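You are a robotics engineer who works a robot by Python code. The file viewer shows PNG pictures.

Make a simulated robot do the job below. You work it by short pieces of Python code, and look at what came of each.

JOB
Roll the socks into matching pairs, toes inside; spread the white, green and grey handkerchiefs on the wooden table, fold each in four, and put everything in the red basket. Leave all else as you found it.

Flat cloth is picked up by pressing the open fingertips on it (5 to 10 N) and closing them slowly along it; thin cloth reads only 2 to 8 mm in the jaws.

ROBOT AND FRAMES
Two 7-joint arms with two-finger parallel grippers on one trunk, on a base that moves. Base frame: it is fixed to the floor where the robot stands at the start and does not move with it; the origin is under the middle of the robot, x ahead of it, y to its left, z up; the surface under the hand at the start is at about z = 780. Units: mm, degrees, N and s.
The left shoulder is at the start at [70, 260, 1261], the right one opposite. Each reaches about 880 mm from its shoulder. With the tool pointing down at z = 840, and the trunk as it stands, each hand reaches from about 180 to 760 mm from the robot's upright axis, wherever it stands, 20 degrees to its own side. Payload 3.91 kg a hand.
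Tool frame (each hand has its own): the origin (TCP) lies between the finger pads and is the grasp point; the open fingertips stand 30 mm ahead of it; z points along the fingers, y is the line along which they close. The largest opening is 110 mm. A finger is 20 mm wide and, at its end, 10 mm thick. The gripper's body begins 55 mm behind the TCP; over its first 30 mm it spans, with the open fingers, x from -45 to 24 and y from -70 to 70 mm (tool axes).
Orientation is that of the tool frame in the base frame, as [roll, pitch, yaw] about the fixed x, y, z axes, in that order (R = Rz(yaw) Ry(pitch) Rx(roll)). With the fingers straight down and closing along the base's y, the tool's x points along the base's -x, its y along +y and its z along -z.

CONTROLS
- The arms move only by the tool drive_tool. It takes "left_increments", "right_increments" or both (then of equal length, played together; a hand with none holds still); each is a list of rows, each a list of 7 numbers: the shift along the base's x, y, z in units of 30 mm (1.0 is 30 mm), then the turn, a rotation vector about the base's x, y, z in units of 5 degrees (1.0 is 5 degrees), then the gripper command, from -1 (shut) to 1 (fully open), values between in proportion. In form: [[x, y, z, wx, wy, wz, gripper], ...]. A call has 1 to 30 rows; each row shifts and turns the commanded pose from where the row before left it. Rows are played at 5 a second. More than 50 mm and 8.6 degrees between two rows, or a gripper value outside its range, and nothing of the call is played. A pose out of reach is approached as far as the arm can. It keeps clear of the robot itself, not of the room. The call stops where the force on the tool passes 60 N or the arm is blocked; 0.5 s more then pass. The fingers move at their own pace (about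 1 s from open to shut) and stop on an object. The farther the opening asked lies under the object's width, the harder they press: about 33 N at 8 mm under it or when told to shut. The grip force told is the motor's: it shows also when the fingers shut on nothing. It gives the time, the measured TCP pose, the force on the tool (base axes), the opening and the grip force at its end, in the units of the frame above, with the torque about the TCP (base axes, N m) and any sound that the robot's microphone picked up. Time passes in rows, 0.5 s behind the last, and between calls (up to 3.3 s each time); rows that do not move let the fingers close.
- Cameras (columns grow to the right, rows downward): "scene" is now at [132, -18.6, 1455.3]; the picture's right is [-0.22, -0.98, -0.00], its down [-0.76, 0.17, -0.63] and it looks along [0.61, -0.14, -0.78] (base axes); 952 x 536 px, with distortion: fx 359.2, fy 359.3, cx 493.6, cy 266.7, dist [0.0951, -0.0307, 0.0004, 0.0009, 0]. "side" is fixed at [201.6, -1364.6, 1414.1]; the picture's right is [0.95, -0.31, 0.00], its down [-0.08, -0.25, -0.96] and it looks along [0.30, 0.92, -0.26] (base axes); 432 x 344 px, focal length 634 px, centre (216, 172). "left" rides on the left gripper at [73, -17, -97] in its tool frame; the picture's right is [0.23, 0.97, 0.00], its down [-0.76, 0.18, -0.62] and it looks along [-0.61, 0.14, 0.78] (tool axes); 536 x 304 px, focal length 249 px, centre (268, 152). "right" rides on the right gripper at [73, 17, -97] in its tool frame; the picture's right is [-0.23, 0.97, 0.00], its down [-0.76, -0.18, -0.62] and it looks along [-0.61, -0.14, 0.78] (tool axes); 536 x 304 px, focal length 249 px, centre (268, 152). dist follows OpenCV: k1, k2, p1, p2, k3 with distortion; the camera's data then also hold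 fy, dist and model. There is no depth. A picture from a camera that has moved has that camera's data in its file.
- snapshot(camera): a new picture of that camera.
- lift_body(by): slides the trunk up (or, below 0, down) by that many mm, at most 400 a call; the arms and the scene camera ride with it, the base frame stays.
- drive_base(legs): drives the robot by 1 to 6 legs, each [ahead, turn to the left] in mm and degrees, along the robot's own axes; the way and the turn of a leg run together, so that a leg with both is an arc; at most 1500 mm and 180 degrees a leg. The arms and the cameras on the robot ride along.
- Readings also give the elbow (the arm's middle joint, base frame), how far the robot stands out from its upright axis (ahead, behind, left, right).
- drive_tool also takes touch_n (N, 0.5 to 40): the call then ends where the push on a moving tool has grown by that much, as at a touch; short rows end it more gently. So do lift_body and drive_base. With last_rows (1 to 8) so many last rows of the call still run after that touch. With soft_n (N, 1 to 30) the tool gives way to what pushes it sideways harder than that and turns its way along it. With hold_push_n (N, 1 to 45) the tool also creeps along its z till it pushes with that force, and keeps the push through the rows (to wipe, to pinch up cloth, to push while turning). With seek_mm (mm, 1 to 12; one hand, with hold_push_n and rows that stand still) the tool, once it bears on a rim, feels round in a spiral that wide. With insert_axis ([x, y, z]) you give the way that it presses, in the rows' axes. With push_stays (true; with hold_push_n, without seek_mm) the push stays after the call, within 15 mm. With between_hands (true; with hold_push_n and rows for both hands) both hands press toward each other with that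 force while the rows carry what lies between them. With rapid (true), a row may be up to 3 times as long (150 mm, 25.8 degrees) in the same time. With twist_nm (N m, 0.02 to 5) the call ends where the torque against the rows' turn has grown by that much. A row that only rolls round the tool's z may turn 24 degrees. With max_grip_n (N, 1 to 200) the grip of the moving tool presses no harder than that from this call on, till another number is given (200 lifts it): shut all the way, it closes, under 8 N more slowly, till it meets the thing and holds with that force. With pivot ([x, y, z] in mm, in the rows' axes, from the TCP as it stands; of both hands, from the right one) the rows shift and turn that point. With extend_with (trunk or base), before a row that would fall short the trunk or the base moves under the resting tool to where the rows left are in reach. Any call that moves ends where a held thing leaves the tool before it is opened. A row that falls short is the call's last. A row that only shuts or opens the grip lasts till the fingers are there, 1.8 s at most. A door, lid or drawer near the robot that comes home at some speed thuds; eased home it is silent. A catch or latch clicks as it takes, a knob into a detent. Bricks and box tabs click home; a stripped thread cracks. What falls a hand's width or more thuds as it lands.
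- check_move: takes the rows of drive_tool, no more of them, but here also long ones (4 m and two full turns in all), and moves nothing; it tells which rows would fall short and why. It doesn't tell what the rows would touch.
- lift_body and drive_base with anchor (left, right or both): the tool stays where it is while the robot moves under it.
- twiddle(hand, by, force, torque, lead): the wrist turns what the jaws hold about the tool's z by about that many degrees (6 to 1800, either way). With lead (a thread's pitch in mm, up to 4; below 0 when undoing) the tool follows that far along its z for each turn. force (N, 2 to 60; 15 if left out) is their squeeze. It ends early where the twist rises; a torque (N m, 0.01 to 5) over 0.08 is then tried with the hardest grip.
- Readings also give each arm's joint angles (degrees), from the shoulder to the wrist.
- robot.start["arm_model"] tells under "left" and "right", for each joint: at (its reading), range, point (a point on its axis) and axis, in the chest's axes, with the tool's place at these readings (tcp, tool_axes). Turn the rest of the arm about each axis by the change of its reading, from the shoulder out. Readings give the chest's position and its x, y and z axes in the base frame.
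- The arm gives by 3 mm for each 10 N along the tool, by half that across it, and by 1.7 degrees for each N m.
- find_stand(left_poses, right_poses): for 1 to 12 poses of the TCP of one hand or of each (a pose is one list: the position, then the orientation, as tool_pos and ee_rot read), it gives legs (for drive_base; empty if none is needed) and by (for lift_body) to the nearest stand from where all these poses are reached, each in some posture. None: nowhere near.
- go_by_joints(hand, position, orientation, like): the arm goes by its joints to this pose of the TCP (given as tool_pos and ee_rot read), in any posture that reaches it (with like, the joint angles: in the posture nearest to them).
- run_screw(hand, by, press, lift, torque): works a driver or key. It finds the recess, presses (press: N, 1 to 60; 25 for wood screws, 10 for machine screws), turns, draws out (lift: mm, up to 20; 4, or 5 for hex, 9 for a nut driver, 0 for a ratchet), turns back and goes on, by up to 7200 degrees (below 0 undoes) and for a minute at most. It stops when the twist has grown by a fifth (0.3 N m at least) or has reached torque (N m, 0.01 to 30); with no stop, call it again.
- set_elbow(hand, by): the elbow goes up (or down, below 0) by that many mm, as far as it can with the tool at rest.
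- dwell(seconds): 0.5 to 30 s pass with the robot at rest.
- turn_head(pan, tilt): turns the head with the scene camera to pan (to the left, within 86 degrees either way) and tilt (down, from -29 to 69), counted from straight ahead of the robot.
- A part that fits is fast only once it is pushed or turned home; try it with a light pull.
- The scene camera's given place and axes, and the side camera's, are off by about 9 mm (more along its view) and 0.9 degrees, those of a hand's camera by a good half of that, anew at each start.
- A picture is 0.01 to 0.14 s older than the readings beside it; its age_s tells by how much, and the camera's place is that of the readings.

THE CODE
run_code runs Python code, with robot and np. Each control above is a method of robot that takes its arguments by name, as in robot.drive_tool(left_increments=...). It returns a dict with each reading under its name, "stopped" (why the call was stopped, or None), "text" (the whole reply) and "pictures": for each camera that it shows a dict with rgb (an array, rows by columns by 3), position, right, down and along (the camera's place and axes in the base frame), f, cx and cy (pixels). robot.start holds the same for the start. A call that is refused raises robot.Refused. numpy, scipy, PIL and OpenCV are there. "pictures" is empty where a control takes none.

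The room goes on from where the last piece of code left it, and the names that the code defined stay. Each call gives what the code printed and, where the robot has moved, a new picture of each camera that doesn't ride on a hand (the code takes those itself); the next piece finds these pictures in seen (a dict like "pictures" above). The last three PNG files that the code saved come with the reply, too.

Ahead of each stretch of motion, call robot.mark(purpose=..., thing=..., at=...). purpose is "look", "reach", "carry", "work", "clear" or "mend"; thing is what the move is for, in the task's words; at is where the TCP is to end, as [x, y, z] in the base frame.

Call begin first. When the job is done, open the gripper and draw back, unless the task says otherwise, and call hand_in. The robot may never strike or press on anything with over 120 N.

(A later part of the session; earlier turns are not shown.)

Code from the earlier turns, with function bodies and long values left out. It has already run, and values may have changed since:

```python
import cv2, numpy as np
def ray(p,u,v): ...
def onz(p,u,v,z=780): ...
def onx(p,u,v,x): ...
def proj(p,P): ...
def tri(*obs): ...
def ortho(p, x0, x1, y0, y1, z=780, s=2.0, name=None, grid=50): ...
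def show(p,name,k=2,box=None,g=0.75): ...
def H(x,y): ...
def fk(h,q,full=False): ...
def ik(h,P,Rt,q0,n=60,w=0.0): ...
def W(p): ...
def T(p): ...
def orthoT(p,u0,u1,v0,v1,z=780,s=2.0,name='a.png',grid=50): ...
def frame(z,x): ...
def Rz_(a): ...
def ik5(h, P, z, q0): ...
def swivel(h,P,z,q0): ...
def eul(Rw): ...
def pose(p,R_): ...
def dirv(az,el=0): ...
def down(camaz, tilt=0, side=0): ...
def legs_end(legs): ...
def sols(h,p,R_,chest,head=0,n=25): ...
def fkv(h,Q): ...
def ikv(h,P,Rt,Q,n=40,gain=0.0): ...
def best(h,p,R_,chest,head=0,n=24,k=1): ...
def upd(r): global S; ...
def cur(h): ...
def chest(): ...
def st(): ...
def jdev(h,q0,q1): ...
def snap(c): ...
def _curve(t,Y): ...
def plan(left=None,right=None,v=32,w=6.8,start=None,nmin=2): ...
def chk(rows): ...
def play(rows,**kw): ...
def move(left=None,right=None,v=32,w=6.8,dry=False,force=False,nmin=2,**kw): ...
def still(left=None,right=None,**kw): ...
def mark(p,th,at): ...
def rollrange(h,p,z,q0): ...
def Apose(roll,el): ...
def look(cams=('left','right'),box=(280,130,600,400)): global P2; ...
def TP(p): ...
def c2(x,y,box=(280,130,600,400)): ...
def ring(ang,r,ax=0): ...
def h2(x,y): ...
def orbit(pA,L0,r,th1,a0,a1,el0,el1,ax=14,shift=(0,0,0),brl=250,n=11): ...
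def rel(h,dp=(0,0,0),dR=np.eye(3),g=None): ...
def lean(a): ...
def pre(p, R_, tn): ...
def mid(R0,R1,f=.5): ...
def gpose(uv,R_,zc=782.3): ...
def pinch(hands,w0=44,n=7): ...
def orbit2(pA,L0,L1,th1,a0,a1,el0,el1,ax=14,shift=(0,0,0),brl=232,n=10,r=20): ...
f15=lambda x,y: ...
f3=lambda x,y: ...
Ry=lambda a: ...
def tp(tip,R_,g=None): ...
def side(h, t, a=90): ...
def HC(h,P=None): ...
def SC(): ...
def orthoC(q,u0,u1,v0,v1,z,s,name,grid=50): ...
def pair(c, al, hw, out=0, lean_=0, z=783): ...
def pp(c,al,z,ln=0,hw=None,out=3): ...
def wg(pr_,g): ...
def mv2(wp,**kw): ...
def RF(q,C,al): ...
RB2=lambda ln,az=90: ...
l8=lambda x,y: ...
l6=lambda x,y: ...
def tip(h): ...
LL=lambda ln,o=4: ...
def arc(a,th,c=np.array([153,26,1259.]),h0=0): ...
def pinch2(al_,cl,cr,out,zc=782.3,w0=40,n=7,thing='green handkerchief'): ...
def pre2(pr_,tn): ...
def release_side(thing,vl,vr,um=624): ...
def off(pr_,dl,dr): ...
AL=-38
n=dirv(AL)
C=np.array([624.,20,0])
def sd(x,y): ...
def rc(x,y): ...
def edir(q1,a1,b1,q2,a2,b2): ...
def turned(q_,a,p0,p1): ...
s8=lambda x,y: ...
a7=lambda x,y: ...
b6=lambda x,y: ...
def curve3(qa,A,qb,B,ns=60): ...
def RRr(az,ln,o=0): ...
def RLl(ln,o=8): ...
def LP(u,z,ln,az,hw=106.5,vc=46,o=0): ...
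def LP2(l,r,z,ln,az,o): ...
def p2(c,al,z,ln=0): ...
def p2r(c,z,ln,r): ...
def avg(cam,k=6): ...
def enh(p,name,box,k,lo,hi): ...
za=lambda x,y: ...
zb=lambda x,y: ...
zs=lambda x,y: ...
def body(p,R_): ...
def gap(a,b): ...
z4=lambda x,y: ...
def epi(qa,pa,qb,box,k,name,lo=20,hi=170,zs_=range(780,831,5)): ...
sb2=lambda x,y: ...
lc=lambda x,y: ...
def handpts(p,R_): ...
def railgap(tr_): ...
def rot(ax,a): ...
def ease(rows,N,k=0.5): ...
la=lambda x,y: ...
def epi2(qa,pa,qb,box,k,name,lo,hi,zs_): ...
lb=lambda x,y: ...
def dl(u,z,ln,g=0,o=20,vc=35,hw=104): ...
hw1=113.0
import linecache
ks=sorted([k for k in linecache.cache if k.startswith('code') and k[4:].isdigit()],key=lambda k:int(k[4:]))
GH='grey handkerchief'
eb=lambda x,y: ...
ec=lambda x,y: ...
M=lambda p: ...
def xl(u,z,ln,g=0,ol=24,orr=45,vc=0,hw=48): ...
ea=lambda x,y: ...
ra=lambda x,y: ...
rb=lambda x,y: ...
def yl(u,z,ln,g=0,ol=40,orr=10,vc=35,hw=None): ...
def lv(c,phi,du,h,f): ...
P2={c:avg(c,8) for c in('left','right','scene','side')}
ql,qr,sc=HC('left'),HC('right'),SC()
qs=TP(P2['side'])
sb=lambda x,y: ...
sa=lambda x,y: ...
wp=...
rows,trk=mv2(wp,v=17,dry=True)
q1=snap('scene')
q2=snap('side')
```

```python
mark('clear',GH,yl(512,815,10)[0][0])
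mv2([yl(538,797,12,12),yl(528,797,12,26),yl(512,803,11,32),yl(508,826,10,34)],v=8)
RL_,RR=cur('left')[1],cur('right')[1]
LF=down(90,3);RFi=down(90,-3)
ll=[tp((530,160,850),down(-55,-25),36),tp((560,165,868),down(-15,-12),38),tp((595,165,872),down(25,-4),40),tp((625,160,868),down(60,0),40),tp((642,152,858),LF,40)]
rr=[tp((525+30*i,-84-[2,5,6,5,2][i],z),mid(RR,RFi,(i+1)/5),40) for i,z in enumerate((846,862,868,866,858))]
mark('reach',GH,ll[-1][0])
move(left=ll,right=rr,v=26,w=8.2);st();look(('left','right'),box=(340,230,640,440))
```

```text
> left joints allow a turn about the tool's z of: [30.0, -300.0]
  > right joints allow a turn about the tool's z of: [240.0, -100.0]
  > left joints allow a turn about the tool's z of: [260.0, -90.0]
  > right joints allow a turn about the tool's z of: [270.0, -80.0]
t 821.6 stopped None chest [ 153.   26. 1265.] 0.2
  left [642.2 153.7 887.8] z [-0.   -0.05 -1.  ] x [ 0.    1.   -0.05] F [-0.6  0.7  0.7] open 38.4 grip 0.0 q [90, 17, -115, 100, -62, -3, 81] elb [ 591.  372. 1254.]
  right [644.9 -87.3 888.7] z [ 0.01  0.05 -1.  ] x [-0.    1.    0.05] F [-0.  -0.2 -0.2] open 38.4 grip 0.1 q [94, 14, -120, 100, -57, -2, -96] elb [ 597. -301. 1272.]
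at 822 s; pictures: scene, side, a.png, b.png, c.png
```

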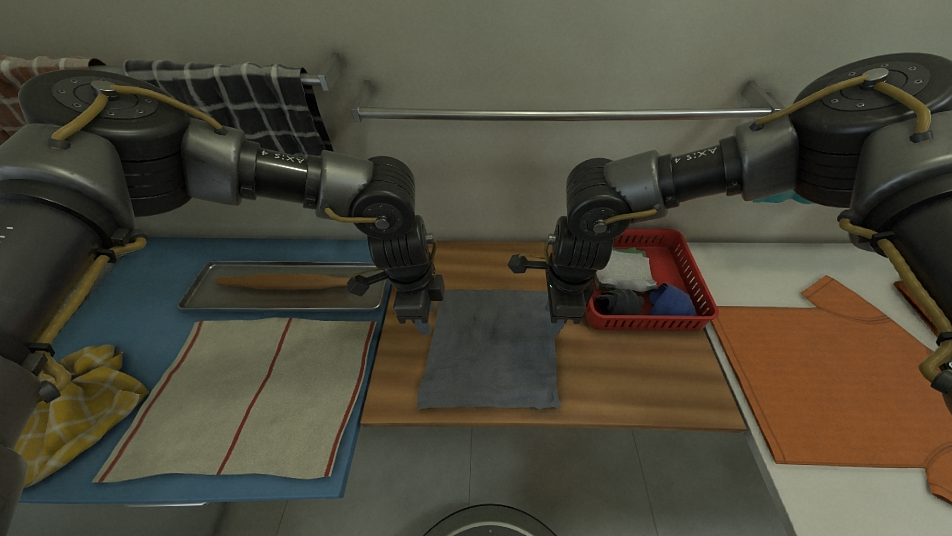

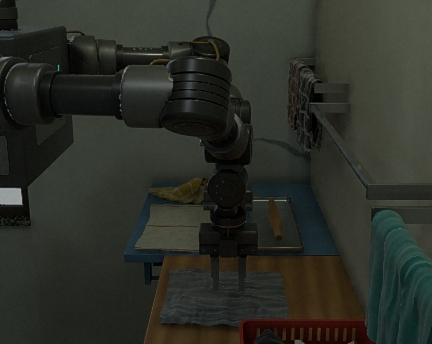

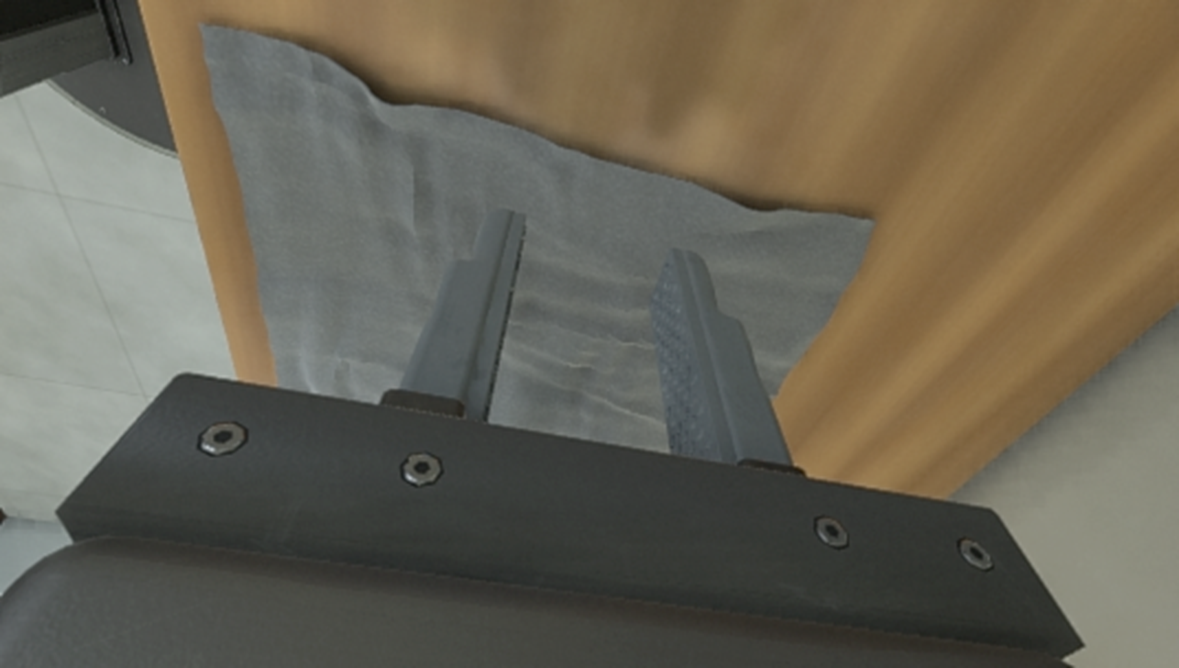

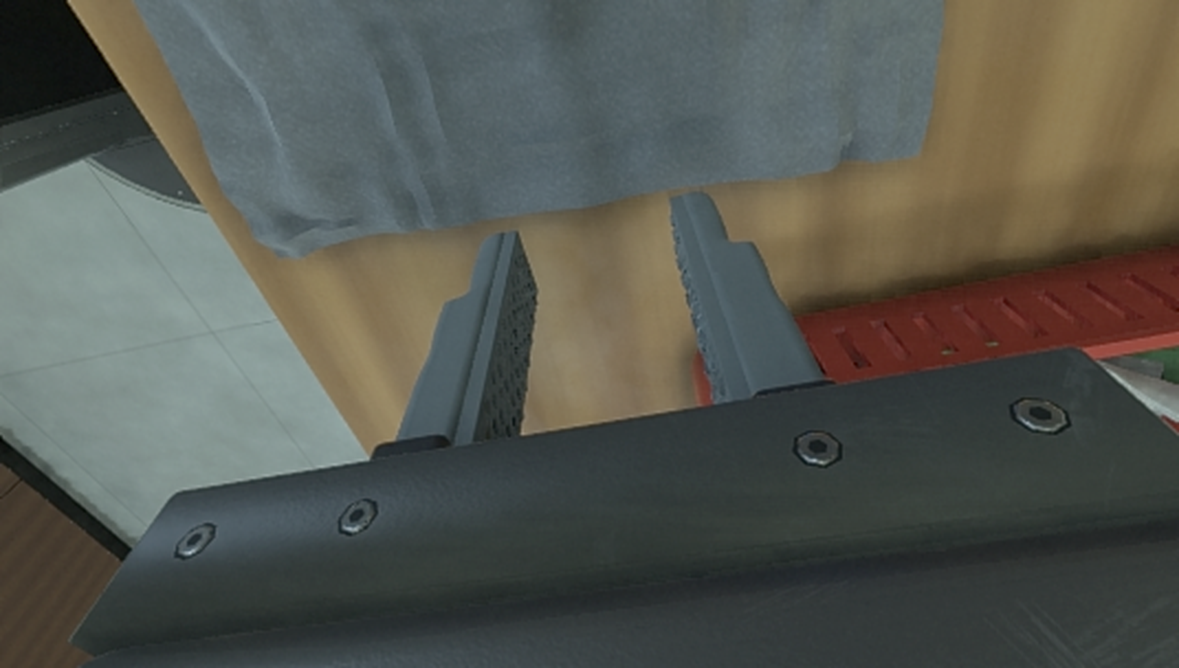

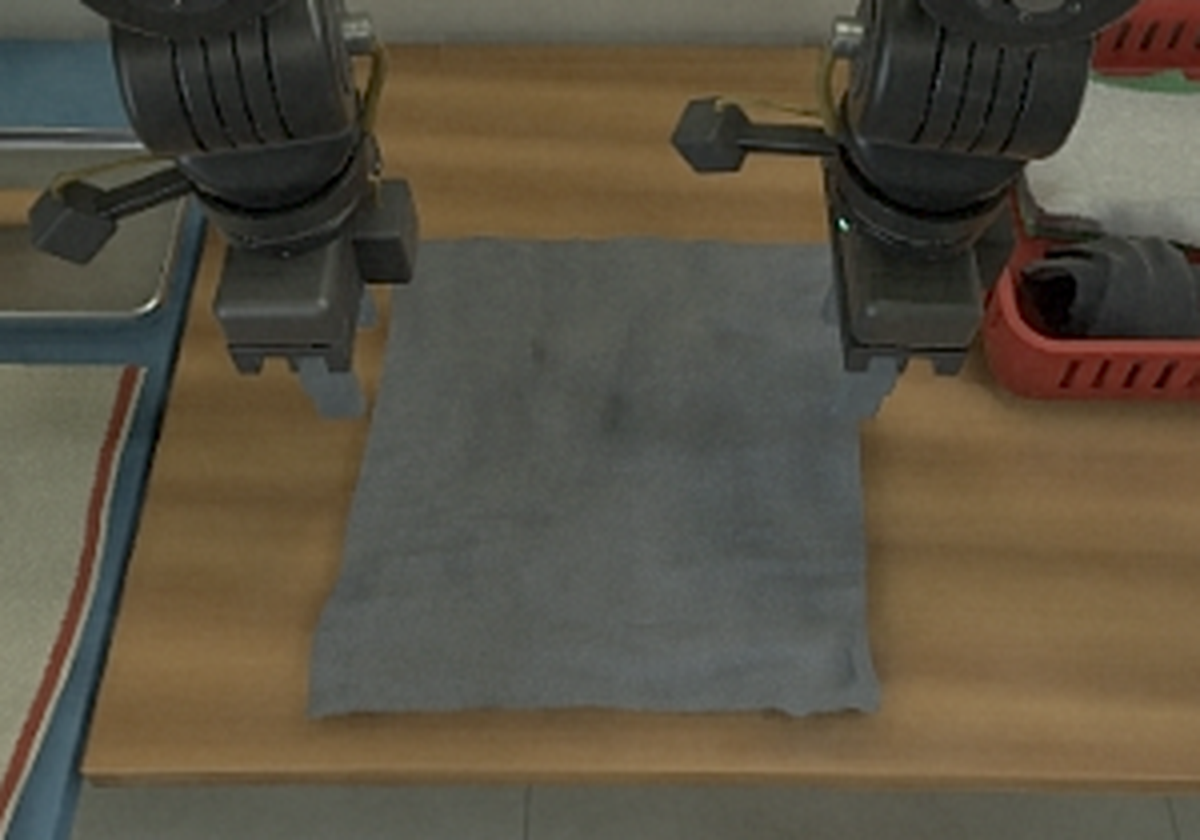

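```python
ortho(HC('left'),490,810,-20,200,783,3.2,'a.png',20);ortho(HC('right'),490,810,-140,80,783,3.2,'b.png',20);ortho(SC(),490,810,-140,200,783,3,'c.png',20)
ql,qr=HC('left'),HC('right')
for nm,q,px in[('NL',ql,(200,24)),('FL',ql,(875,220)),('Lmid',ql,(590,155)),('NR',qr,(295,258)),('FR',qr,(922,155)),('Rmid',qr,(590,207))]:print(nm,onz(q,*h2(*px),783).round(1))
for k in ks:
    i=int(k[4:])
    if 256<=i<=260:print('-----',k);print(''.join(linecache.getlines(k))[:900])
```

```text
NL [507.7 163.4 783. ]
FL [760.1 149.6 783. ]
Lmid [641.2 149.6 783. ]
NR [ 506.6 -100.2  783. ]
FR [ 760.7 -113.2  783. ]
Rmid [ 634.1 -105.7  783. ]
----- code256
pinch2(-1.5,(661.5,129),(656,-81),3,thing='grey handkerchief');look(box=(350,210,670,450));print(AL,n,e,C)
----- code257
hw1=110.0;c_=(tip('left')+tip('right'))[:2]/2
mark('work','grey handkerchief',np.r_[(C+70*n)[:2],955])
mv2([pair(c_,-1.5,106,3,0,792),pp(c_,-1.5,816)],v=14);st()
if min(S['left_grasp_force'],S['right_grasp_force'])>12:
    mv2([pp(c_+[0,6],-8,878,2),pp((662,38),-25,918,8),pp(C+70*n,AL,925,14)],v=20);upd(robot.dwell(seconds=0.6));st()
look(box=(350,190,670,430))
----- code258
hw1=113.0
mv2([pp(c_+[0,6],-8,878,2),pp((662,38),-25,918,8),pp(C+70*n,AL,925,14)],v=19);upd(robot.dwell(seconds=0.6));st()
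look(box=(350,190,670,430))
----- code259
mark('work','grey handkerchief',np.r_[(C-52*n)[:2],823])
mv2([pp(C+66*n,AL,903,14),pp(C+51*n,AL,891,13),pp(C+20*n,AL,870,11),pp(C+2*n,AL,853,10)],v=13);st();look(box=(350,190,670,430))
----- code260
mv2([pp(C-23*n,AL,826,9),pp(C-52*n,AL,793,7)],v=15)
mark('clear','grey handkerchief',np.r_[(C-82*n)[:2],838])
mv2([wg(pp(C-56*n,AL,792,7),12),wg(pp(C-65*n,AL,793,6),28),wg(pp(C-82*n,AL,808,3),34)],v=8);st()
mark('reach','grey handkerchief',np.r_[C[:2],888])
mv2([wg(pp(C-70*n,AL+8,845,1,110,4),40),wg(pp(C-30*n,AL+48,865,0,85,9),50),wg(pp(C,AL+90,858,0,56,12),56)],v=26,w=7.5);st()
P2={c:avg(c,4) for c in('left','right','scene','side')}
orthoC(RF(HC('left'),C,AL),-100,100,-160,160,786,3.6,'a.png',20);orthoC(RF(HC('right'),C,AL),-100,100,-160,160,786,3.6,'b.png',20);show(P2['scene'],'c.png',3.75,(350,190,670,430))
at 822 s; pictures: a.png, b.png, c.png
```

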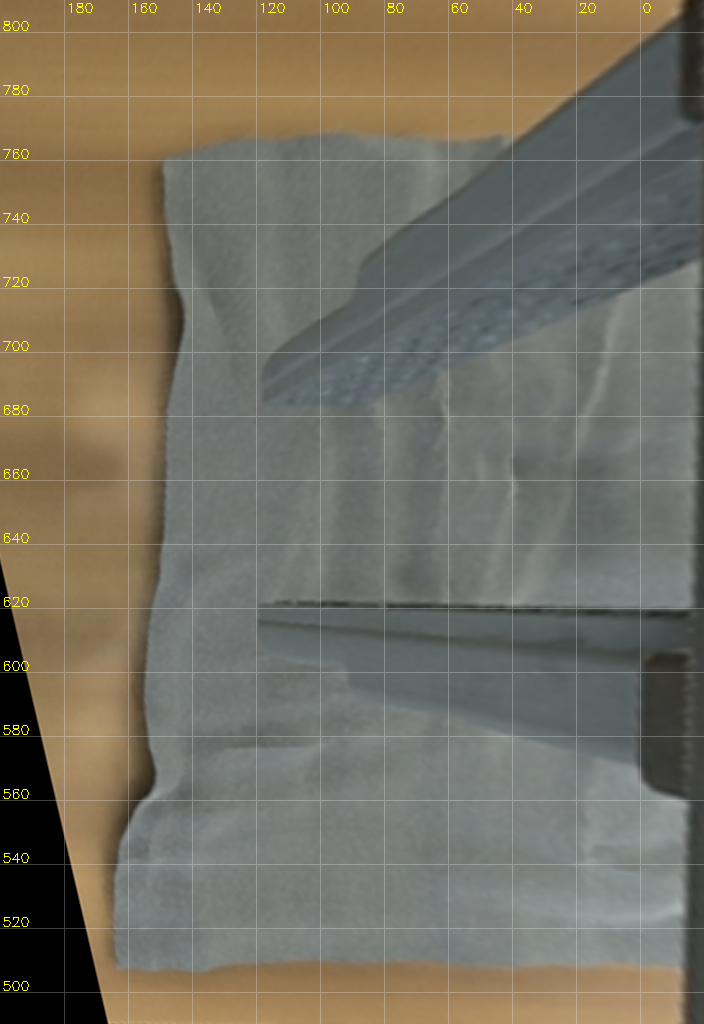

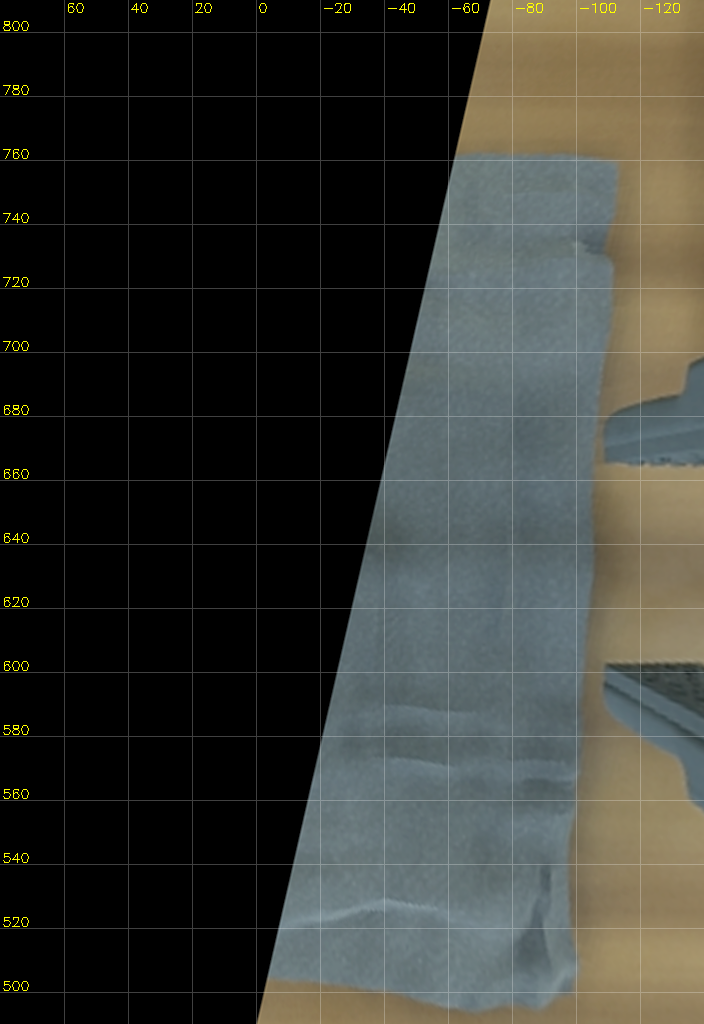

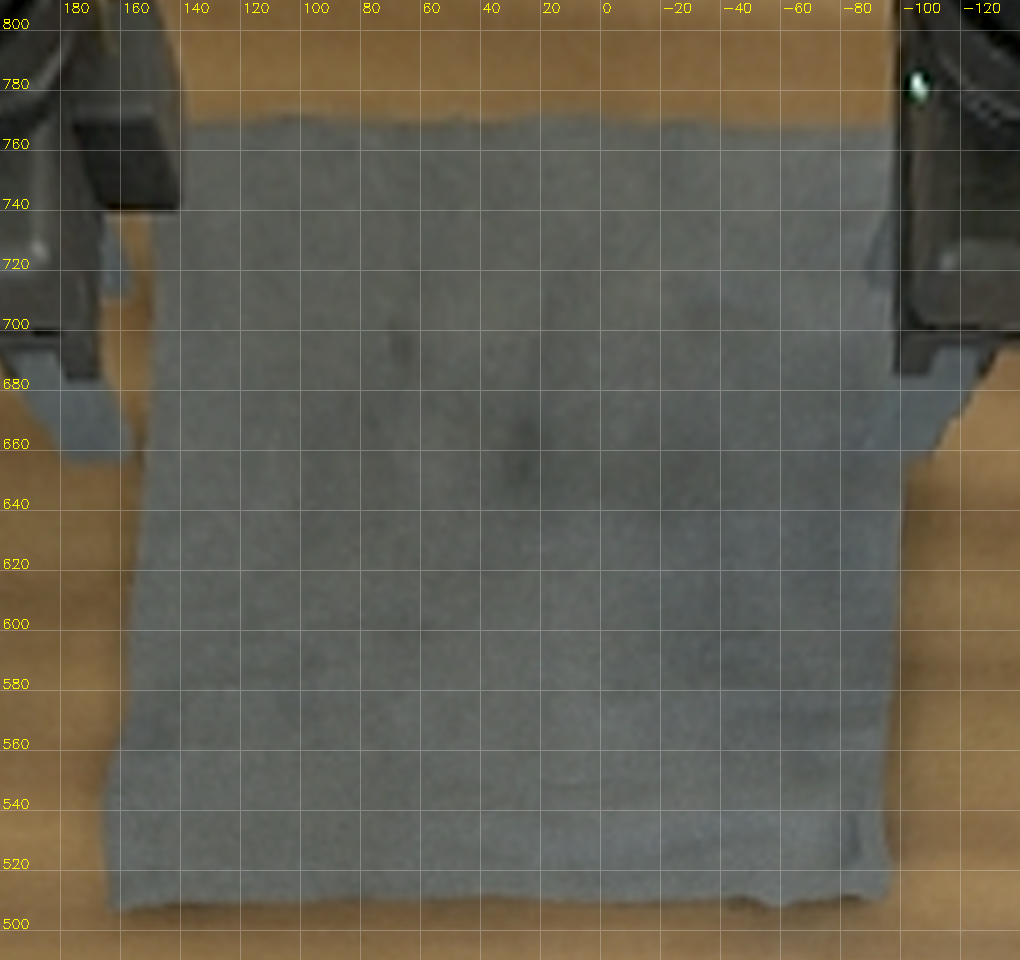

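```python
def ppi(c,al,z,ln=0,hw=None,out=3):
    hw=hw or hw1;e_=Rz_(al)@np.array([0,1.,0]);Q=Rz_(al)@Ry(-ln);c=np.array([c[0],c[1],z],float)
    return tp(c+hw*e_,Q@down(90,out),0),tp(c-hw*e_,Q@down(90,-out),0)
al_=-0.8;A=Rz_(al_)@down(90,3);B=Rz_(al_)@down(90,-3);gl=gpose((641,135),A);gr=gpose((638,-87),B)
mark('reach',GH,gl)
move(left=[(gl+[0,0,14],A,40),(gl+[0,0,.3],A,40)],right=[(gr+[0,0,14],B,40),(gr+[0,0,.3],B,40)],v=22)
mark('work',GH,gl)
pinch(['left','right'],w0=40,n=7);st();look(box=(350,210,670,450));print(tip('left'),tip('right'))
```

```text
> left joints allow a turn about the tool's z of: [260.0, -110.0]
  > right joints allow a turn about the tool's z of: [280.0, -80.0]
  > left joints allow a turn about the tool's z of: [260.0, -110.0]
  > right joints allow a turn about the tool's z of: [280.0, -80.0]
t 830.7 stopped None chest [ 151.   26. 1265.] 0.2
  left [640.8 135.2 811.9] z [ 0.   -0.05 -1.  ] x [ 0.01  1.   -0.05] F [-0.6  0.7  8. ] open 2.2 grip 6.6 q [81, 13, -117, 90, -58, -8, 75] elb [ 590.  345. 1195.]
  right [637.6 -88.1 811.4] z [ 0.    0.05 -1.  ] x [0.02 1.   0.05] F [0.4 1.1 5.8] open 2.2 grip 7.4 q [84, 12, -123, 92, -53, -6, -100] elb [ 596. -288. 1211.]
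[640.93703603 133.58201045 781.94152463] [637.6253535  -86.73645271 781.43334939]
at 831 s; pictures: scene, side, a.png, b.png, c.png
```

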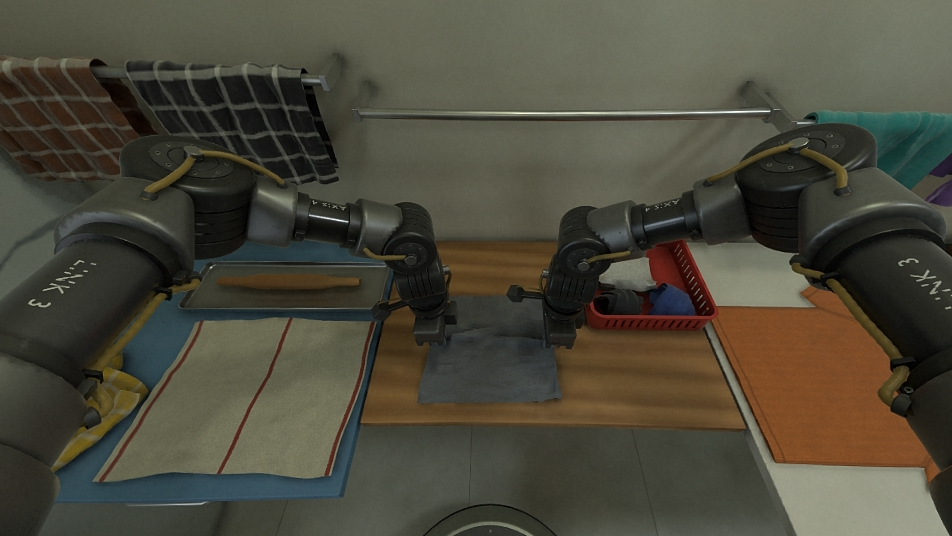

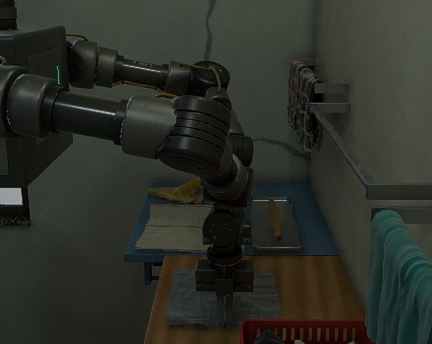

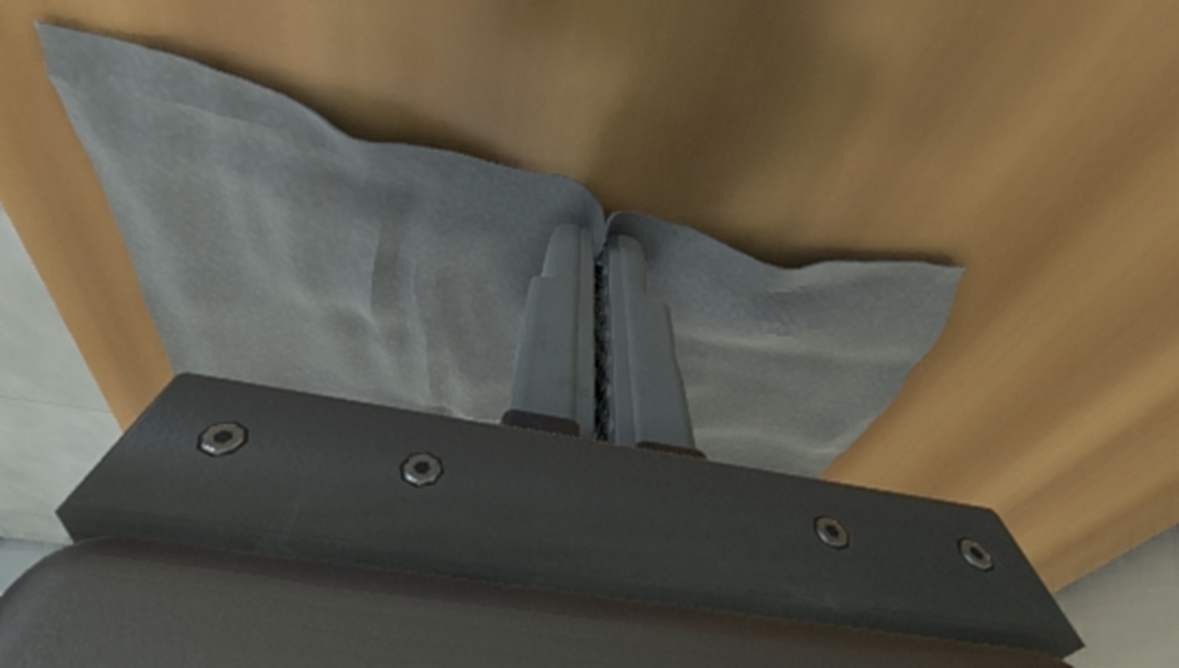

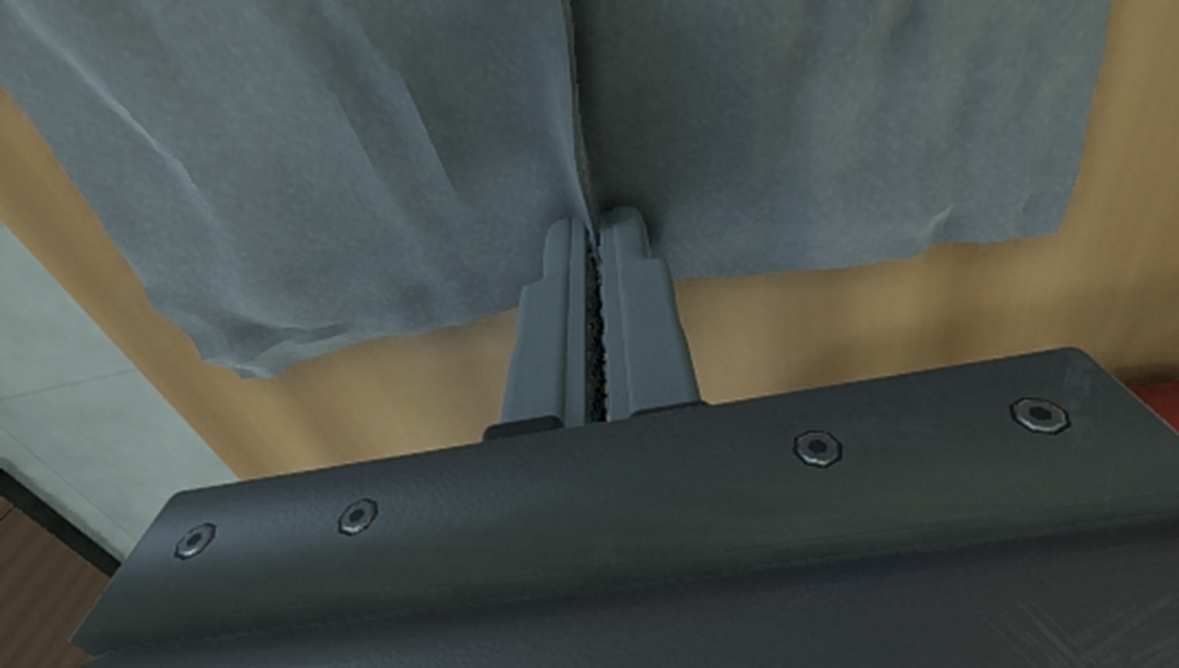

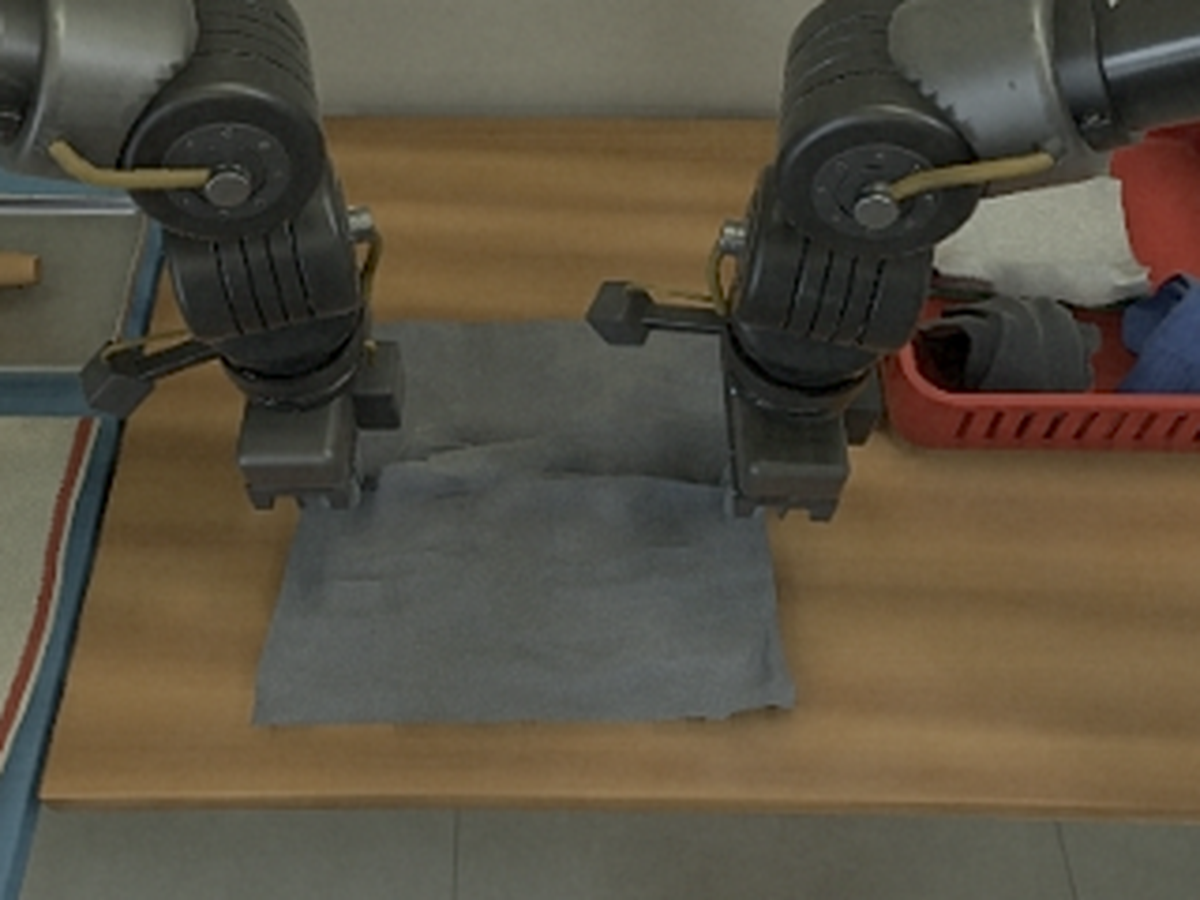

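```python
r=still(left=[0],right=[0],max_grip_n=30);st();print(r['text'][:1500])
```

```text
> left joints allow a turn about the tool's z of: [260.0, -110.0]
  > right joints allow a turn about the tool's z of: [280.0, -80.0]
t 831.0 stopped None chest [ 151.   26. 1265.] 0.2
  left [640.8 135.2 812. ] z [ 0.   -0.05 -1.  ] x [ 0.01  1.   -0.05] F [-0.4  0.7  6.9] open 2.2 grip 6.5 q [81, 13, -117, 90, -58, -8, 75] elb [ 590.  345. 1195.]
  right [637.6 -88.2 811.4] z [ 0.    0.05 -1.  ] x [0.02 1.   0.05] F [0.1 0.7 6.2] open 2.2 grip 7.3 q [84, 12, -123, 92, -53, -6, -100] elb [ 596. -288. 1211.]
time: 831.0
left_tool_pos: [648.7, -89.9, 812.0]
left_ee_rot: [179.7, 3.0, 69.4]
left_ft_force: [-0.1, 0.8, 6.9]
left_mean force: [-0.04, 0.95, 7.35]
left_wrist_torque: [-0.02, -0.05, 0.02]
left_opening: 2.2
left_grasp_force: 6.5
left_joint angles: [81.4, 12.8, -117.3, 89.8, -57.7, -7.7, 75.3]
left_elbow: [672.0, 125.0, 1195.0]
right_tool_pos: [570.0, -299.0, 811.4]
right_ee_rot: [-180.0, -2.8, 69.3]
right_ft_force: [0.3, 0.6, 6.2]
right_mean force: [0.32, 0.67, 6.67]
right_wrist_torque: [0.0, 0.0, -0.02]
right_opening: 2.2
right_grasp_force: 7.3
right_joint angles: [84.4, 12.4, -123.3, 92.0, -53.0, -6.1, -100.0]
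right_elbow: [463.0, -473.0, 1211.0]
left joints allow a turn about the tool's z of: [260.0, -110.0]
right joints allow a turn about the tool's z of: [280.0, -80.0]
trunk travel left (down, up): [-775.0, 165.0]
robot x, y, heading: [152.4, -25.9, -19.6]
stands out: [550.0, 280.0, 390.0, 390.0]
chest position: [151.3, -26.8, 1264.7]
chest axes: [[0.9423, -0.3347, 0.0009], [0.3347, 0.9423, -0.0002], [-0.0008, 0.0005, 1.0]]
head pan, tilt: [0.0, 51.3]
at 831 s; pictures: scene, side
```

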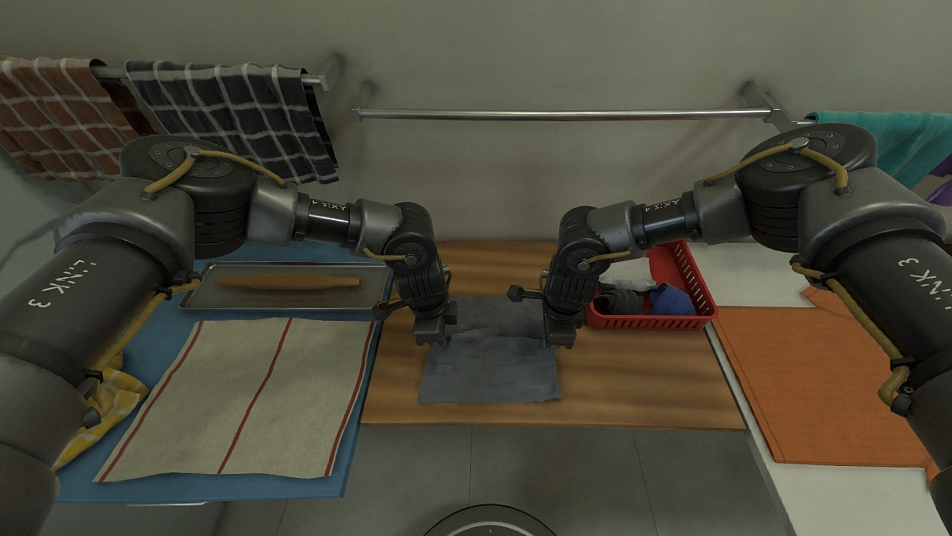

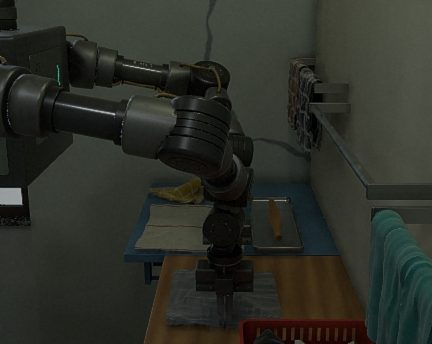

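```python
c_=(tip('left')+tip('right'))[:2]/2;hw1=111.5
mark('work',GH,np.r_[(C+70*n)[:2],955])
mv2([ppi(c_,-0.8,816,0,110.5),ppi(c_+[3,6],-8,878,2),ppi((660,18),-25,918,8),ppi(C+70*n,AL,927,14)],v=19,max_grip_n=200);upd(robot.dwell(seconds=0.6));st()
look(box=(350,190,670,430))
```

```text
> left joints allow a turn about the tool's z of: [220.0, -150.0]
  > right joints allow a turn about the tool's z of: [200.0, -140.0]
t 834.7 stopped None chest [ 153.   26. 1266.] 0.2
  left [743.2  71.2 953.4] z [ 0.15 -0.19 -0.97] x [ 0.62  0.78 -0.06] F [-0.4  0.3  0.5] open 2.2 grip 6.9 q [96, 8, -114, 83, -55, 3, 38] elb [ 598.  316. 1295.]
  right [ 604.2 -108.6  952.6] z [ 0.22 -0.1  -0.97] x [0.6  0.8  0.05] F [-0.1 -0.4 -0.2] open 2.2 grip 7.2 q [102, 10, -120, 121, -69, -13, -35] elb [ 595. -275. 1333.]
at 835 s; pictures: scene, side, a.png, b.png, c.png
```

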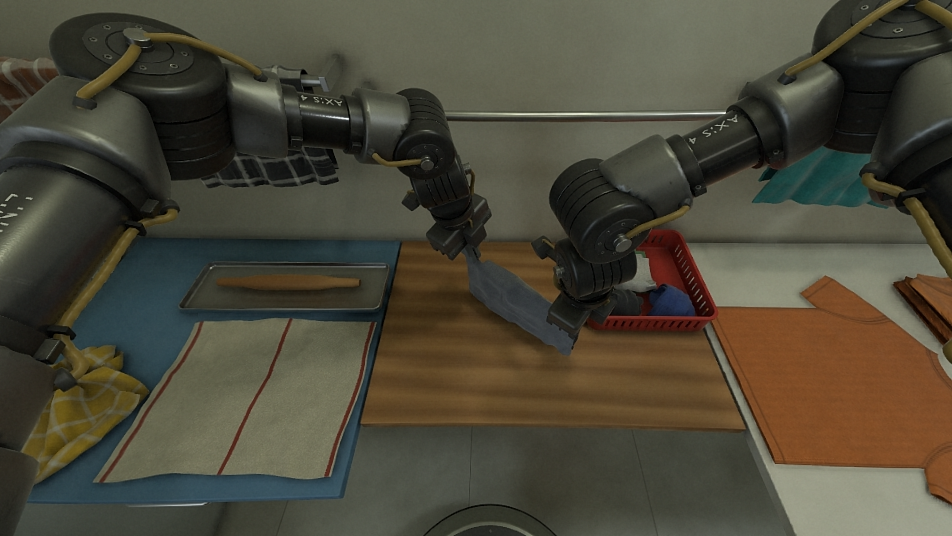

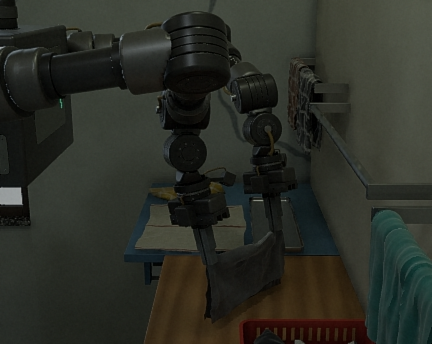

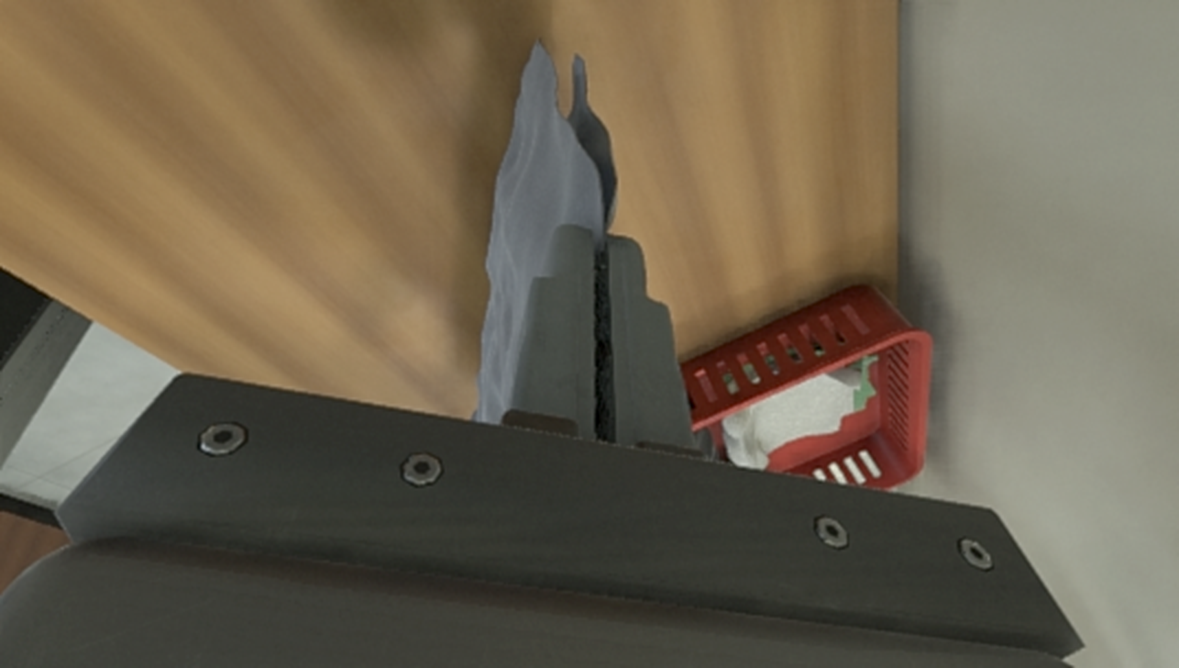

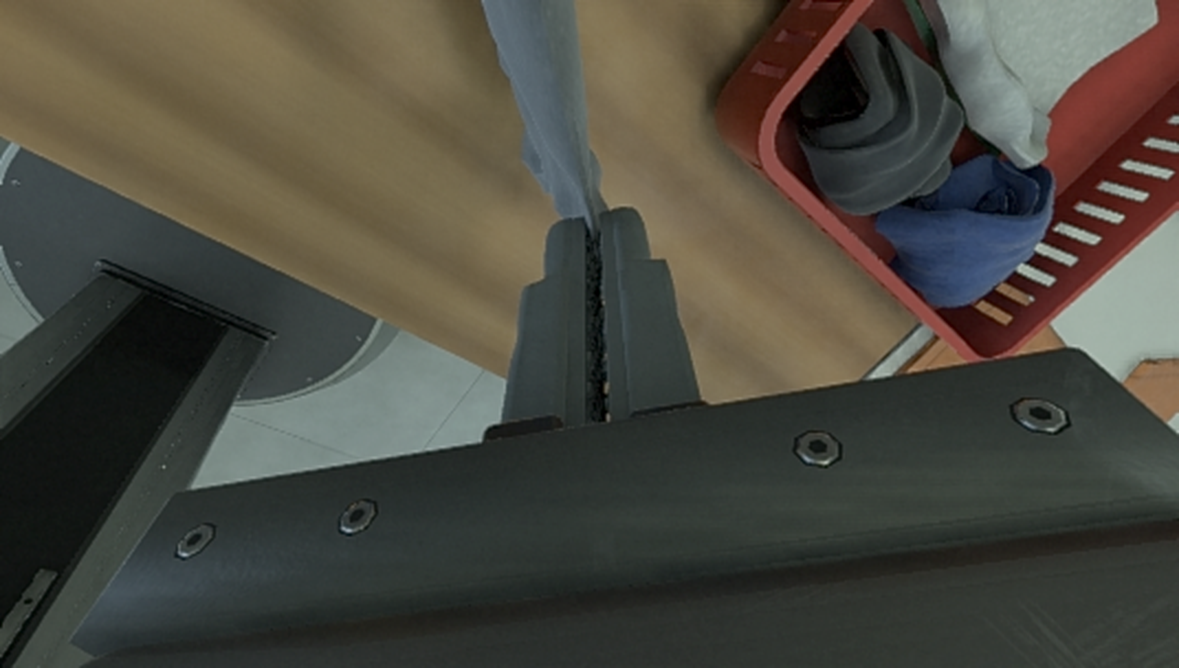

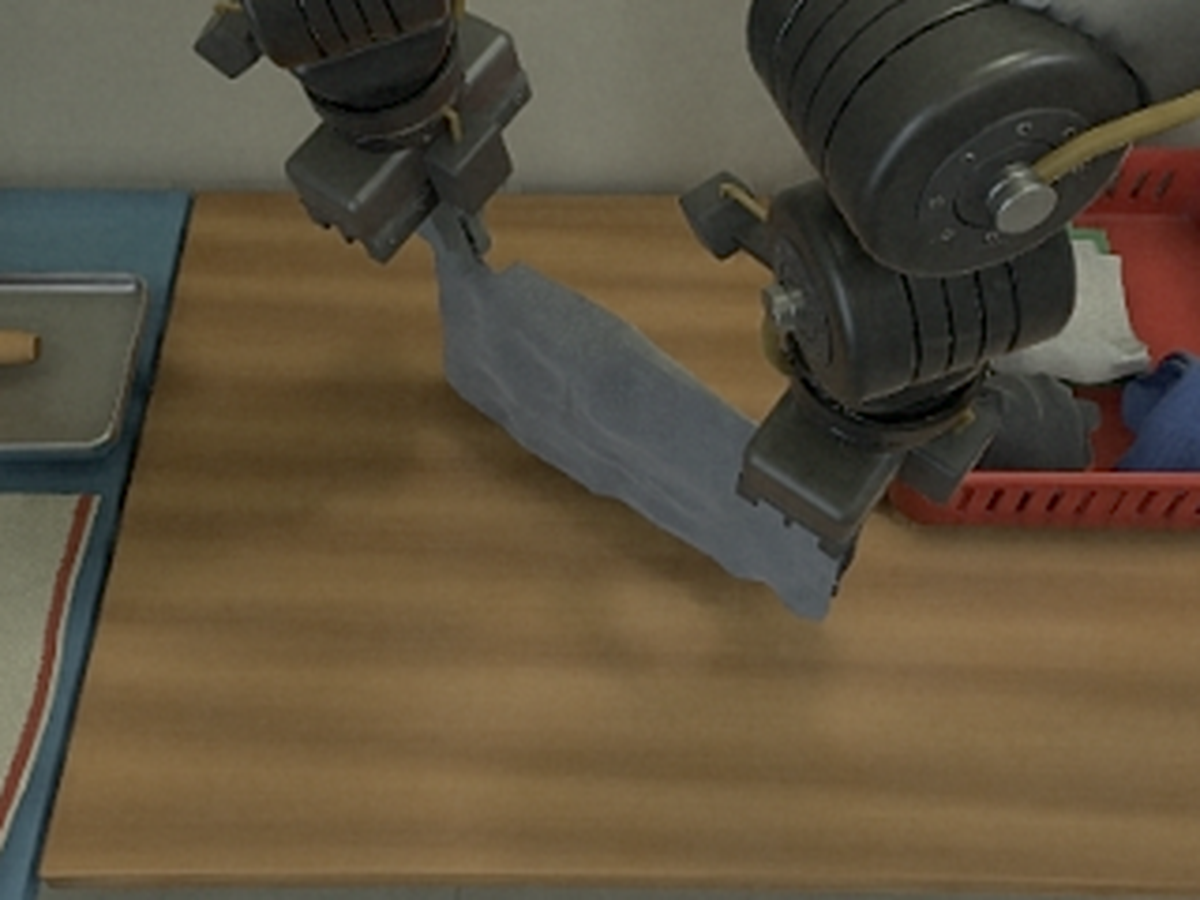

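```python
mark('work',GH,np.r_[(C-52*n)[:2],823])
mv2([ppi(C+73*n,AL,907,14),ppi(C+55*n,AL,894,13),ppi(C+22*n,AL,873,11),ppi(C+2*n,AL,854,10),ppi(C-23*n,AL,826,9),ppi(C-52*n,AL,793,7)],v=13);st();look(box=(350,190,670,430))
```

```text
> left joints allow a turn about the tool's z of: [220.0, -150.0]
  > right joints allow a turn about the tool's z of: [200.0, -150.0]
t 838.6 stopped None chest [ 153.   26. 1265.] 0.2
  left [649.3 143.5 822.2] z [ 0.07 -0.12 -0.99] x [ 0.62  0.78 -0.05] F [-0.4  0.3  0.6] open 2.2 grip 6.2 q [85, 16, -121, 95, -50, -10, 38] elb [ 588.  367. 1214.]
  right [509.8 -34.7 822.7] z [ 0.13 -0.04 -0.99] x [0.61 0.79 0.05] F [ 0.1 -0.1  0. ] open 2.2 grip 7.1 q [83, -2, -125, 114, -66, -26, -26] elb [ 596. -190. 1202.]
at 839 s; pictures: scene, side, a.png, b.png, c.png
```

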